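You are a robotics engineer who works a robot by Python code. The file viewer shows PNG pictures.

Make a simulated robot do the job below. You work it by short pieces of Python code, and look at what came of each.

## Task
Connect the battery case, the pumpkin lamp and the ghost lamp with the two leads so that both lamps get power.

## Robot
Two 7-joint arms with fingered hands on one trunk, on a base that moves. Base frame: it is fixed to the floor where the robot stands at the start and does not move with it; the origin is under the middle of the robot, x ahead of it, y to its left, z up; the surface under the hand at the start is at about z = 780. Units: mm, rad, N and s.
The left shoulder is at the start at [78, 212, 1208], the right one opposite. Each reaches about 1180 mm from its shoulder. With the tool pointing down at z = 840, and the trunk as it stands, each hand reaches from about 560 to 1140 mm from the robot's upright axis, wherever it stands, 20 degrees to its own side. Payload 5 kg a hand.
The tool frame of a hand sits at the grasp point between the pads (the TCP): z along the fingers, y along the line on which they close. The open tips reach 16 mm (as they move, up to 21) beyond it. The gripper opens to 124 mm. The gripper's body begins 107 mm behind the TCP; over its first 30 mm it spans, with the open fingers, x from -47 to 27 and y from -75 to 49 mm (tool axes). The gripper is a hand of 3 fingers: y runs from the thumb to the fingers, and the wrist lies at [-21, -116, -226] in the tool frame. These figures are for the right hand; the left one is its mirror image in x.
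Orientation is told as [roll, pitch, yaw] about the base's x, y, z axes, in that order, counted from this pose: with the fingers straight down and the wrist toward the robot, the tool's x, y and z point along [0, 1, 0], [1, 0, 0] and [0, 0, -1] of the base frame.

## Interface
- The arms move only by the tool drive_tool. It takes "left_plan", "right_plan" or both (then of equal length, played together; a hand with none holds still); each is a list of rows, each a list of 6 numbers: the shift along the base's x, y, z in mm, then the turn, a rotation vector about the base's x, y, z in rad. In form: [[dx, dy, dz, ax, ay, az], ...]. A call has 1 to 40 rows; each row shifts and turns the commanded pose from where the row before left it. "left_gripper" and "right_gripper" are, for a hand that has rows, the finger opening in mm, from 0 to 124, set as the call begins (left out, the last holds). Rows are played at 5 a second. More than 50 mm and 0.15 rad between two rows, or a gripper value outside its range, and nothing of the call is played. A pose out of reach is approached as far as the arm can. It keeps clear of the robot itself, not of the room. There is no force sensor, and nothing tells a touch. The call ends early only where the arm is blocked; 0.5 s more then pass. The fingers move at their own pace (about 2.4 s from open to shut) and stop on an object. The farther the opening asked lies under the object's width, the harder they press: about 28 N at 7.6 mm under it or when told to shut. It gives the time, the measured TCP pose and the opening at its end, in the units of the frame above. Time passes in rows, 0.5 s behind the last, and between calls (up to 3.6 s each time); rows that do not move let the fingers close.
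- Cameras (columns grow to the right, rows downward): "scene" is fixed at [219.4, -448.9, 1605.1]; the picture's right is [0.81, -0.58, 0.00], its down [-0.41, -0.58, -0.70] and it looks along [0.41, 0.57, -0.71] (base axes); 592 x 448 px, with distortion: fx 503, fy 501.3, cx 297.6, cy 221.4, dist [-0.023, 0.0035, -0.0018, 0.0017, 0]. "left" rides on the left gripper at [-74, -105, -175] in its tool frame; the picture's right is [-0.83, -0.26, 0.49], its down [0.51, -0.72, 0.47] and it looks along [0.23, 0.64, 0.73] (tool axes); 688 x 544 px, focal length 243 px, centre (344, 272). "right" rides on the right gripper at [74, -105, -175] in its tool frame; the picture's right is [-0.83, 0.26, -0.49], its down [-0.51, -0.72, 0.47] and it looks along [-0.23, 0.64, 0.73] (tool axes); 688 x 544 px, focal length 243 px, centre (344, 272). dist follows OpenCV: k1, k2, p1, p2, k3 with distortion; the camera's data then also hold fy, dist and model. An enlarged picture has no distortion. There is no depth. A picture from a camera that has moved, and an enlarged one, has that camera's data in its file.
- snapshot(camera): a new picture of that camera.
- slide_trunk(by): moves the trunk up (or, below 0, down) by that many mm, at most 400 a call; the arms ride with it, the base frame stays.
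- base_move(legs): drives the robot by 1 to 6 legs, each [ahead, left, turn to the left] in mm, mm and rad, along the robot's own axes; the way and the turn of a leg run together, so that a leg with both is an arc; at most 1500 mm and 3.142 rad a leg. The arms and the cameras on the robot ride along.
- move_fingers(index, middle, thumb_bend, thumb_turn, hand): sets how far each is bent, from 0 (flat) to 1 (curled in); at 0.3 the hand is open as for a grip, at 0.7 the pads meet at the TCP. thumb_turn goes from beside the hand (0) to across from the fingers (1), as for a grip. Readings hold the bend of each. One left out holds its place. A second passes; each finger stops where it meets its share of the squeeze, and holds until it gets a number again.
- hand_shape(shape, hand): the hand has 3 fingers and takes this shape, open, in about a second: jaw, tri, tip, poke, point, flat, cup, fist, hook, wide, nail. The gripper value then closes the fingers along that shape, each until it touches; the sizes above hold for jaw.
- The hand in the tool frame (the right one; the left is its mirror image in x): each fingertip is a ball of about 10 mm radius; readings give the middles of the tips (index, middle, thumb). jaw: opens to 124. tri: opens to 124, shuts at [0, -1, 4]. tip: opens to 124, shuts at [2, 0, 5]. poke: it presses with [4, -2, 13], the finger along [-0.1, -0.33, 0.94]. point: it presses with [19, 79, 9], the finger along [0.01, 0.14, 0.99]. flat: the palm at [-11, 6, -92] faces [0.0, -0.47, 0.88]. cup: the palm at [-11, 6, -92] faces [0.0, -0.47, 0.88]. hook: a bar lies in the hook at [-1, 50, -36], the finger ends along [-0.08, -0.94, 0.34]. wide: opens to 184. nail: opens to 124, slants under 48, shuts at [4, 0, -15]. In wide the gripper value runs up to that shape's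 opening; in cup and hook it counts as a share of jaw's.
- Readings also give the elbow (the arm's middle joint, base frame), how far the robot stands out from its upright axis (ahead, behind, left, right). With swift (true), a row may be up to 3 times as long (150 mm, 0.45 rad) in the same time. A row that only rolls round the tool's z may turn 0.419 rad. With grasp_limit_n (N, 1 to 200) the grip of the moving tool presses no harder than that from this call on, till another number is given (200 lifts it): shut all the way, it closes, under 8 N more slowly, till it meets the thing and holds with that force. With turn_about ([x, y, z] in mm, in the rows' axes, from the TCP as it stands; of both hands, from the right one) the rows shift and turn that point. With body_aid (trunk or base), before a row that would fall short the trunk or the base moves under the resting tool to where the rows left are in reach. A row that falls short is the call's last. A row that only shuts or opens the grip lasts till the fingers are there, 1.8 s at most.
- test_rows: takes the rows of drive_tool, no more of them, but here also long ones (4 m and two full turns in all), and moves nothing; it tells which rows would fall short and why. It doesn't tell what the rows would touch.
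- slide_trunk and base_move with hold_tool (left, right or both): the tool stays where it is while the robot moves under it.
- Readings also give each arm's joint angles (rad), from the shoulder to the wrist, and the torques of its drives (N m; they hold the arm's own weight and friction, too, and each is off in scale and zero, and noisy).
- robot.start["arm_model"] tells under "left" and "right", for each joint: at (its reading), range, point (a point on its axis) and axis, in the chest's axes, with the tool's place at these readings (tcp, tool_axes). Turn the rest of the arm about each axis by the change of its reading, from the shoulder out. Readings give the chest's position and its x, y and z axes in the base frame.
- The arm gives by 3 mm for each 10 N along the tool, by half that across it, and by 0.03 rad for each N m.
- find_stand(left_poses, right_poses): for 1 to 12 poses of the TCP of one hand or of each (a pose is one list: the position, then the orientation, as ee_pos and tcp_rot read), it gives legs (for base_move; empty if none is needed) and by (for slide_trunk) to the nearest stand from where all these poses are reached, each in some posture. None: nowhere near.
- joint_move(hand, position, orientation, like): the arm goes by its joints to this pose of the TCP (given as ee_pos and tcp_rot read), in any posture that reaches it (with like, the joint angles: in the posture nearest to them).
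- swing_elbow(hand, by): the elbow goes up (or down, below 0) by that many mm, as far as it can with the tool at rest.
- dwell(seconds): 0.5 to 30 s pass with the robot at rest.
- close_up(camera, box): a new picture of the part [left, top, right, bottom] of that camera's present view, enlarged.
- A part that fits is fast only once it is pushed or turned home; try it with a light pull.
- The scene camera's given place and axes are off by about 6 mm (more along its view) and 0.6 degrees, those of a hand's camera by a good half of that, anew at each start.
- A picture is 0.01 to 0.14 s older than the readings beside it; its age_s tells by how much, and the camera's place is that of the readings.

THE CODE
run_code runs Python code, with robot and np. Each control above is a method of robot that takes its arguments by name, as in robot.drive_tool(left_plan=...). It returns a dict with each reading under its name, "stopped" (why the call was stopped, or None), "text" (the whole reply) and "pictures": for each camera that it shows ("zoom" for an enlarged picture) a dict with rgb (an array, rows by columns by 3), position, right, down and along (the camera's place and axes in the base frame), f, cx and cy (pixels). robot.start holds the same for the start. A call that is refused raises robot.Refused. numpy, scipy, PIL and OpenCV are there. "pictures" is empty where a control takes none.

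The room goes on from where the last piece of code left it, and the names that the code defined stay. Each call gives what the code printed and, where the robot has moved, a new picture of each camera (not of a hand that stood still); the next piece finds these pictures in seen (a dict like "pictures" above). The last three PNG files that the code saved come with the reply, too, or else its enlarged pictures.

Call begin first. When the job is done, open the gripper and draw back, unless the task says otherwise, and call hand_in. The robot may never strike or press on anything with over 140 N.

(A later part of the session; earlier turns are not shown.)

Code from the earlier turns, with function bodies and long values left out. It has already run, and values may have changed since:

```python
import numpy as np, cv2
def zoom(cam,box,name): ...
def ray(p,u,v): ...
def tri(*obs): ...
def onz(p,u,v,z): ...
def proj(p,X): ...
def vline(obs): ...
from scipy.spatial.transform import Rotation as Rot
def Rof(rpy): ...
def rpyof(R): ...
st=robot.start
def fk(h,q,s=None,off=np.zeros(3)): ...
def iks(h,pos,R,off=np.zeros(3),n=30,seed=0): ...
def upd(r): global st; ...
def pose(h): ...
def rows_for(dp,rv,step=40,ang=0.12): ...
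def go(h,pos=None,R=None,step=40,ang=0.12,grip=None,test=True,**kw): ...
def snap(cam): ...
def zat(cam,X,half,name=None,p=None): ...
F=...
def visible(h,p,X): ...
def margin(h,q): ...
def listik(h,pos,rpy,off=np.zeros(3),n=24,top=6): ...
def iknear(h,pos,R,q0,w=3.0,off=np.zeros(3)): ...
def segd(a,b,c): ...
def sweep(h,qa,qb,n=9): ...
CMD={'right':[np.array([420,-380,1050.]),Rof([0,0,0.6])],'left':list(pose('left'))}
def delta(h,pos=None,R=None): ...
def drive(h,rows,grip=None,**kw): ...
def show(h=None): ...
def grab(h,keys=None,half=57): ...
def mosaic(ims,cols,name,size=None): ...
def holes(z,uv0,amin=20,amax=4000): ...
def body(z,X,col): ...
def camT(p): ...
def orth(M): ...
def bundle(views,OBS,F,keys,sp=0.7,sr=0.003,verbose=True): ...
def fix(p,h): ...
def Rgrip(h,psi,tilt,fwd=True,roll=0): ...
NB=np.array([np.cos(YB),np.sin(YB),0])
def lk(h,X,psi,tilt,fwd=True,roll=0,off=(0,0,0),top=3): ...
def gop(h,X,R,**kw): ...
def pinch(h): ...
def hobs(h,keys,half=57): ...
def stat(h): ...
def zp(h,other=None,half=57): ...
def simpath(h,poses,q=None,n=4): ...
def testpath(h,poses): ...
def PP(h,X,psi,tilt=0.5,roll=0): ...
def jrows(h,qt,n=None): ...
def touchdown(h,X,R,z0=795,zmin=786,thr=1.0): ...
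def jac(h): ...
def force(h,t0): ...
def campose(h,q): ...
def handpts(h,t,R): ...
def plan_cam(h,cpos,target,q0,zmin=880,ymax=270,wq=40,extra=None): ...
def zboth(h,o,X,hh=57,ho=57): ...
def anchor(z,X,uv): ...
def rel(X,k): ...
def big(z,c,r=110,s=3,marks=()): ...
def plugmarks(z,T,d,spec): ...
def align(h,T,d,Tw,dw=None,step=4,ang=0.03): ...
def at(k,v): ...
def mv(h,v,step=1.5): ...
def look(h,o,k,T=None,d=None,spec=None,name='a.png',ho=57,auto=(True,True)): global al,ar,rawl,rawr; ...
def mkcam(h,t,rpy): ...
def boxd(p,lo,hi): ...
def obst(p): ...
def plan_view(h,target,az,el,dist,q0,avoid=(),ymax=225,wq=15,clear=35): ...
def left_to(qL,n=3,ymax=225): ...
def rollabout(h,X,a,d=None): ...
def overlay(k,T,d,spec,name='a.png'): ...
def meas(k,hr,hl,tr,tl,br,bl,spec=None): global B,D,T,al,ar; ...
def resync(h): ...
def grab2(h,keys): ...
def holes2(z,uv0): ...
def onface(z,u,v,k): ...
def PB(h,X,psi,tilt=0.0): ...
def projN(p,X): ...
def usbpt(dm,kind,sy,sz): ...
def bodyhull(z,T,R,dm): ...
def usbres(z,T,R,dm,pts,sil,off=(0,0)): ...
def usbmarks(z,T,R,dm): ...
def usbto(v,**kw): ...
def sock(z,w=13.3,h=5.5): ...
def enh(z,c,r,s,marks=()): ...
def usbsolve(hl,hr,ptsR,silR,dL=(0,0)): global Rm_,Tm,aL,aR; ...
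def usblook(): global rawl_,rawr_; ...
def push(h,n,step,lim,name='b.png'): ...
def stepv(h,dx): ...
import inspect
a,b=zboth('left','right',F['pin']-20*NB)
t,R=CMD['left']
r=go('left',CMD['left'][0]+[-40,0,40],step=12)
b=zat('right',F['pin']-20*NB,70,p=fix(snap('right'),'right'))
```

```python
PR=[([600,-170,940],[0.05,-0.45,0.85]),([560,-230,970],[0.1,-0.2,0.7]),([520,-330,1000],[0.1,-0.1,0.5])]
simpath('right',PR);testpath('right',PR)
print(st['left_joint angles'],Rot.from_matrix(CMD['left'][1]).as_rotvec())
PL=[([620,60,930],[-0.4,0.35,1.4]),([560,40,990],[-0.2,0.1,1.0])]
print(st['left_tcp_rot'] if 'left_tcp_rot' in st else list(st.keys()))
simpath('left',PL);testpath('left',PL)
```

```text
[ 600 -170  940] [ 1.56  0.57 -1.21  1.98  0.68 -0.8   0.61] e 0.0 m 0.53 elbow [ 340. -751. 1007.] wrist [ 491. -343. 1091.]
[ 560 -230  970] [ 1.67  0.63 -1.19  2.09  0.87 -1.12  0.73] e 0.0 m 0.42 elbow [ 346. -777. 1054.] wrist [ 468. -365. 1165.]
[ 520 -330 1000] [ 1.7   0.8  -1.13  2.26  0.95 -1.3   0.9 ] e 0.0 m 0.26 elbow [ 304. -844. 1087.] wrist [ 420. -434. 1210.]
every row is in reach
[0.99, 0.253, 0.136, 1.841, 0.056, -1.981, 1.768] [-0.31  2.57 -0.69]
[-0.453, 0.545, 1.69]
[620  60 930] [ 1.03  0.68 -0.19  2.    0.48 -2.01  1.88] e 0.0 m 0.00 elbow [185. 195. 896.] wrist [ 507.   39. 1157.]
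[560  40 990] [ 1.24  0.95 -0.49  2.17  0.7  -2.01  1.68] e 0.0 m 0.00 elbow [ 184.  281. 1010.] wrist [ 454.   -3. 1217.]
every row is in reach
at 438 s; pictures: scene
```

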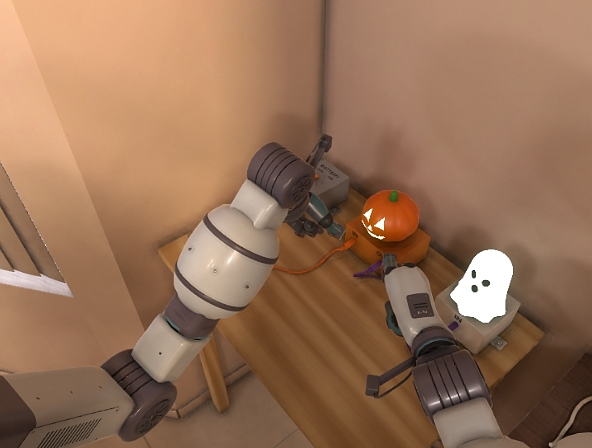

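```python
for p,e in PR[:2]:
    r=go('right',np.array(p,float),Rof(e),step=20,ang=0.08);print(r['stopped'],st['right_elbow'])
for PL in ([([650,60,930],[-0.4,0.3,1.35]),([630,30,980],[-0.3,-0.1,0.8])],
           [([650,60,930],[-0.45,0.3,1.5]),([620,30,970],[-0.4,-0.1,1.2])],
           [([650,50,930],[-0.3,0.3,1.3]),([620,0,980],[-0.1,-0.2,0.6])],
           [([669,73,950],[-0.45,0.545,1.69])],
           [([660,60,940],[-0.55,0.4,1.5]),([640,40,980],[-0.6,0.1,1.1])]):
    simpath('left',PL);print()
```

```text
None [339.6, -753.4, 1012.4]
None [347.0, -776.8, 1055.6]
[650  60 930] [ 1.05  0.54 -0.13  1.93  0.3  -2.01  1.67] e 0.0 m 0.00 elbow [210. 144. 873.] wrist [ 534.   33. 1155.]
[630  30 980] [ 1.07  0.73 -0.3   2.12  0.33 -1.81  1.28] e 0.0 m 0.20 elbow [188. 212. 917.] wrist [ 473.   -7. 1177.]

[650  60 930] [ 1.06  0.62 -0.23  1.95  0.32 -2.01  1.93] e 0.0 m 0.00 elbow [205. 171. 890.] wrist [ 529.   15. 1149.]
[620  30 970] [ 1.13  0.75 -0.47  2.14  0.18 -1.99  1.72] e 0.0 m 0.02 elbow [203. 215. 932.] wrist [ 471.  -57. 1157.]

[650  50 930] [ 1.15  0.68 -0.3   1.89  0.49 -2.01  1.74] e 0.0 m 0.00 elbow [221. 191. 922.] wrist [ 553.   26. 1164.]
[620   0 980] [ 1.22  0.85 -0.58  2.16  0.37 -1.79  1.25] e 0.0 m 0.21 elbow [206. 248. 979.] wrist [ 465.  -53. 1175.]

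[669  73 950] [ 1.12  0.64 -0.19  1.87  0.53 -2.01  2.19] e 0.0 m 0.00 elbow [219. 181. 910.] wrist [ 552.   61. 1176.]

[660  60 940] [ 1.02  0.32  0.06  1.96  0.06 -2.    1.67] e 0.0 m 0.01 elbow [220.  51. 828.] wrist [ 522.   34. 1152.]
[640  40 980] [ 0.96  0.45 -0.01  2.12  0.16 -1.83  1.4 ] e 0.0 m 0.17 elbow [185. 108. 834.] wrist [ 466.   19. 1165.]
at 441 s; pictures: scene, right
```

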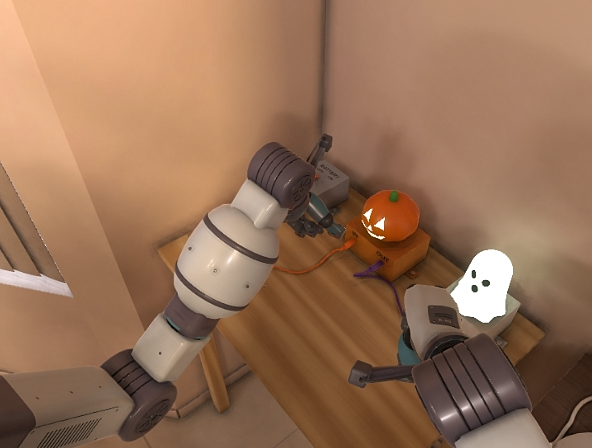

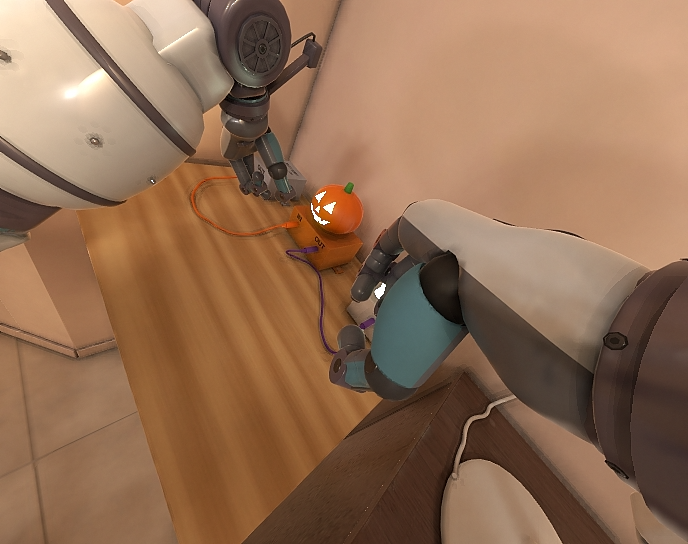

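```python
for p,e in [([660,60,940],[-0.55,0.4,1.5]),([635,35,990],[-0.55,0.1,1.1])]:
    r=go('left',np.array(p,float),Rof(e),step=15,ang=0.06);print(r['stopped'],st['left_elbow'])
print(F)
upd(robot.dwell(seconds=3))
pl=fix(snap('left'),'left');pr=fix(snap('right'),'right')
ims=[]
for k in F:
    try:
        ims.append(zat('left',F[k]-15*NB,55,p=pl)['rgb'])
    except Exception as e: print(k,e)
mosaic(ims,2,'f1.png')
```

```text
None [220.0, 52.3, 825.3]
None [201.2, 111.4, 840.8]
{'usb': array([725.98, 248.27, 817.78]), 'pin': array([733.99,  68.12, 818.22]), 'pout': array([737.13, -11.9 , 818.74]), 'gin': array([ 744.75, -200.92,  820.07]), 'P1': array([548.64, 213.8 , 786.43]), 'P2': array([551.82,  64.38, 786.28]), 'OB': array([579.4 , -35.3 , 787.37]), 'OU': array([513.19, -63.05, 787.29]), 'gm': array([ 763.89, -200.82,  911.19]), 'ge': array([ 767.86, -188.29,  935.23])}
at 447 s; pictures: scene, left
```

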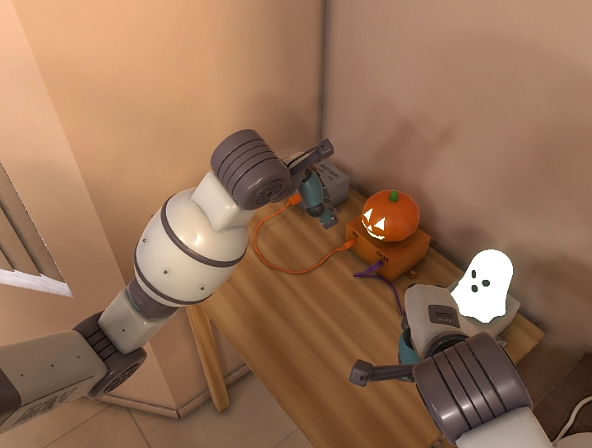

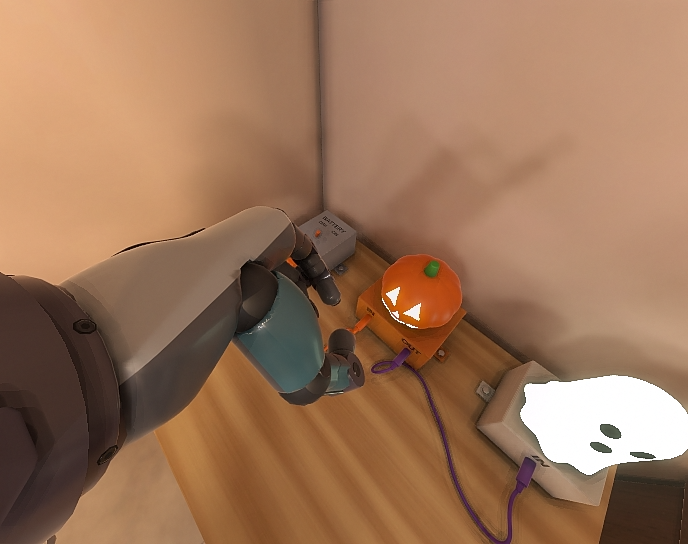

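```python
r=go('right',np.array([530,-300,1000.]),Rof([0.1,-0.1,0.55]),step=20,ang=0.08);print(r['stopped'])
drive('left',[[0]*6]*6,70);drive('right',[[0]*6]*6,70)
upd(robot.dwell(seconds=5))
pl=fix(snap('left'),'left');pr=fix(snap('right'),'right')
ims=[zat('right',F['usb']-15*NB,70,p=pr)['rgb'],zat('left',F['pin']-15*NB,55,p=pl)['rgb'],zat('left',F['pout']-15*NB,55,p=pl)['rgb'],zat('left',F['gin']-15*NB,55,p=pl)['rgb']]
mosaic(ims,2,'f2.png')
print(st['left_finger_gap'],st['right_finger_gap'])
```

```text
None
70.6 70.9
at 458 s; pictures: scene, right, left, f2.png
```

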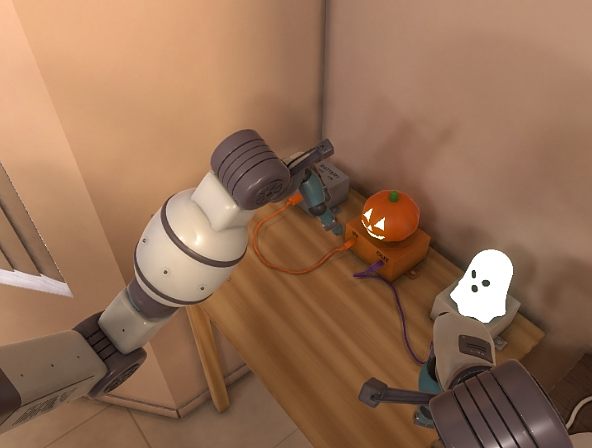

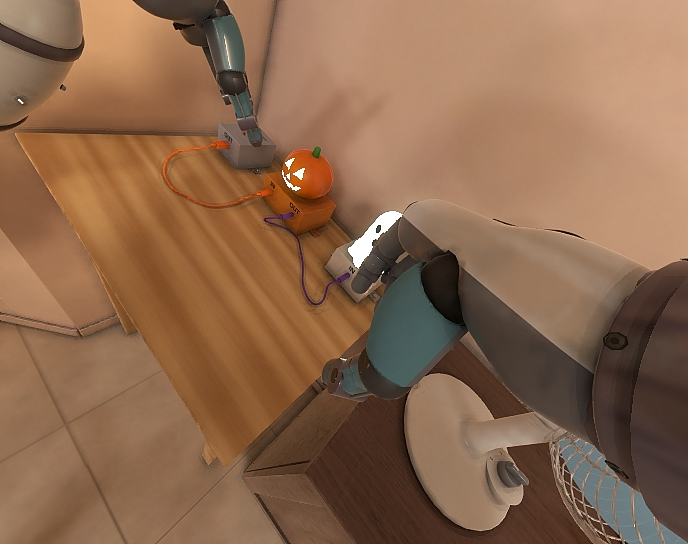

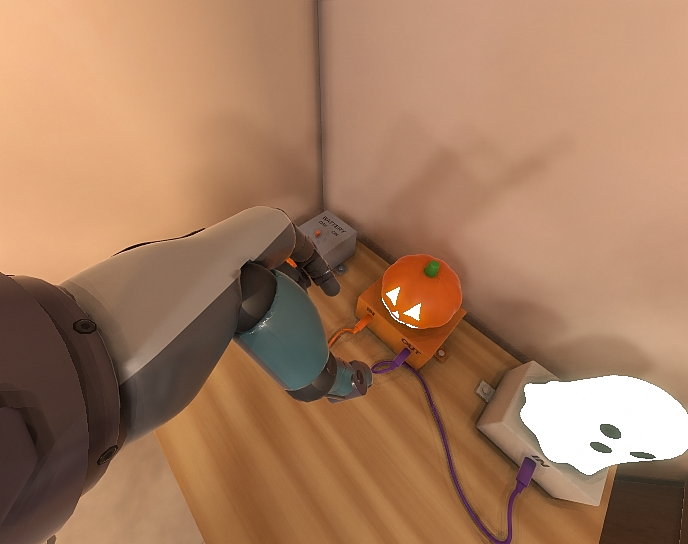

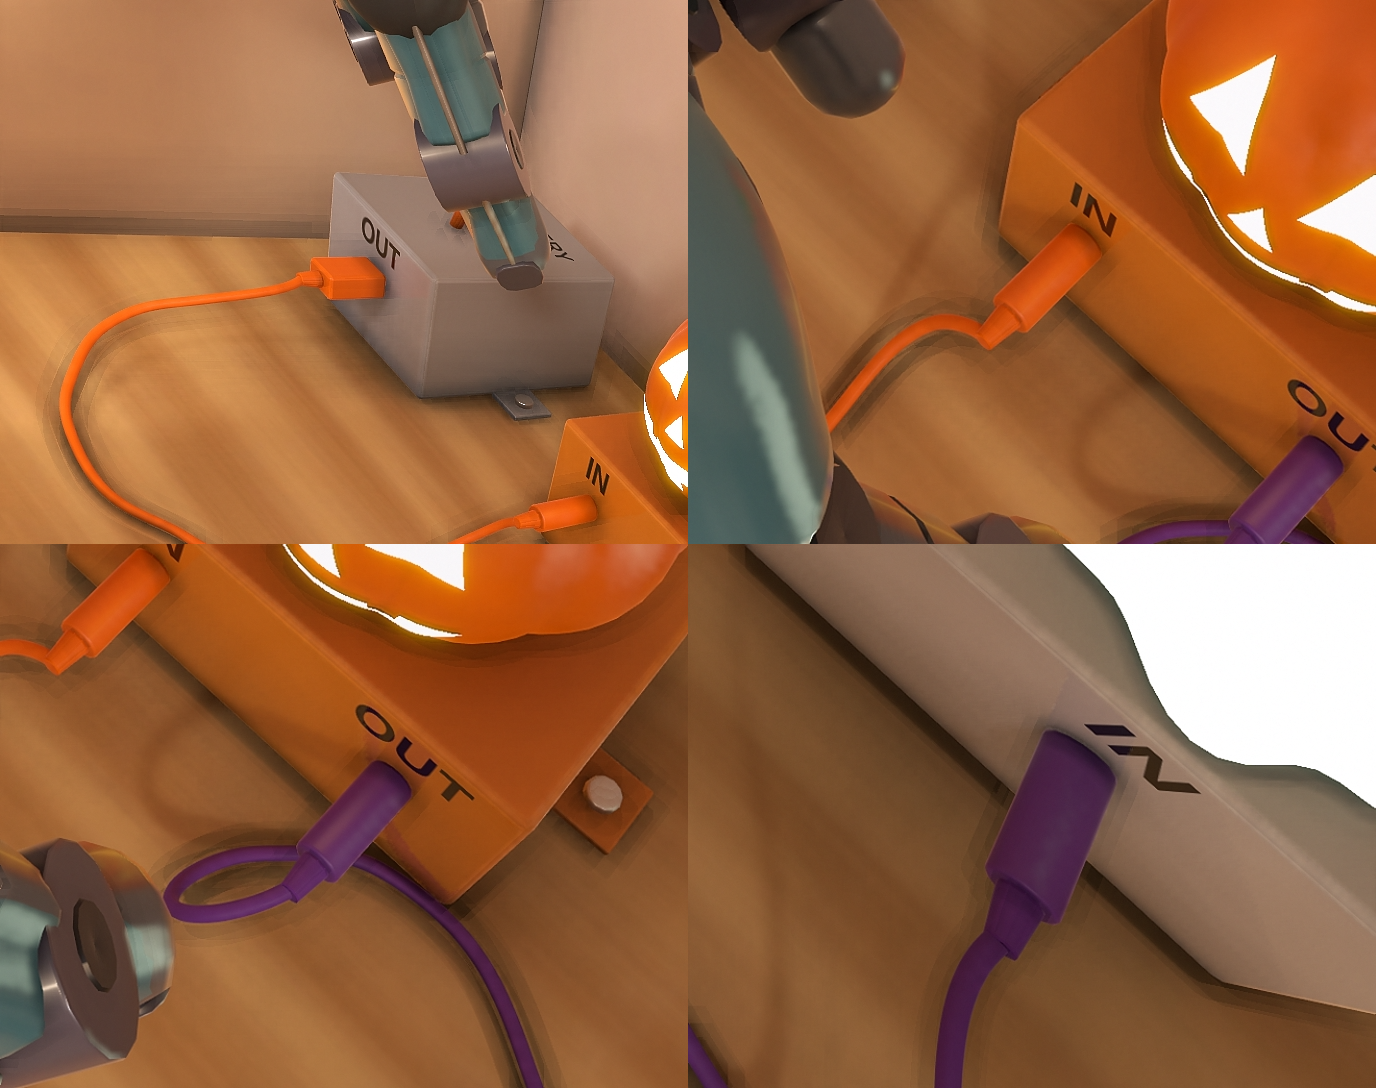

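Request:
hand_in()

```text
Handed in.
```

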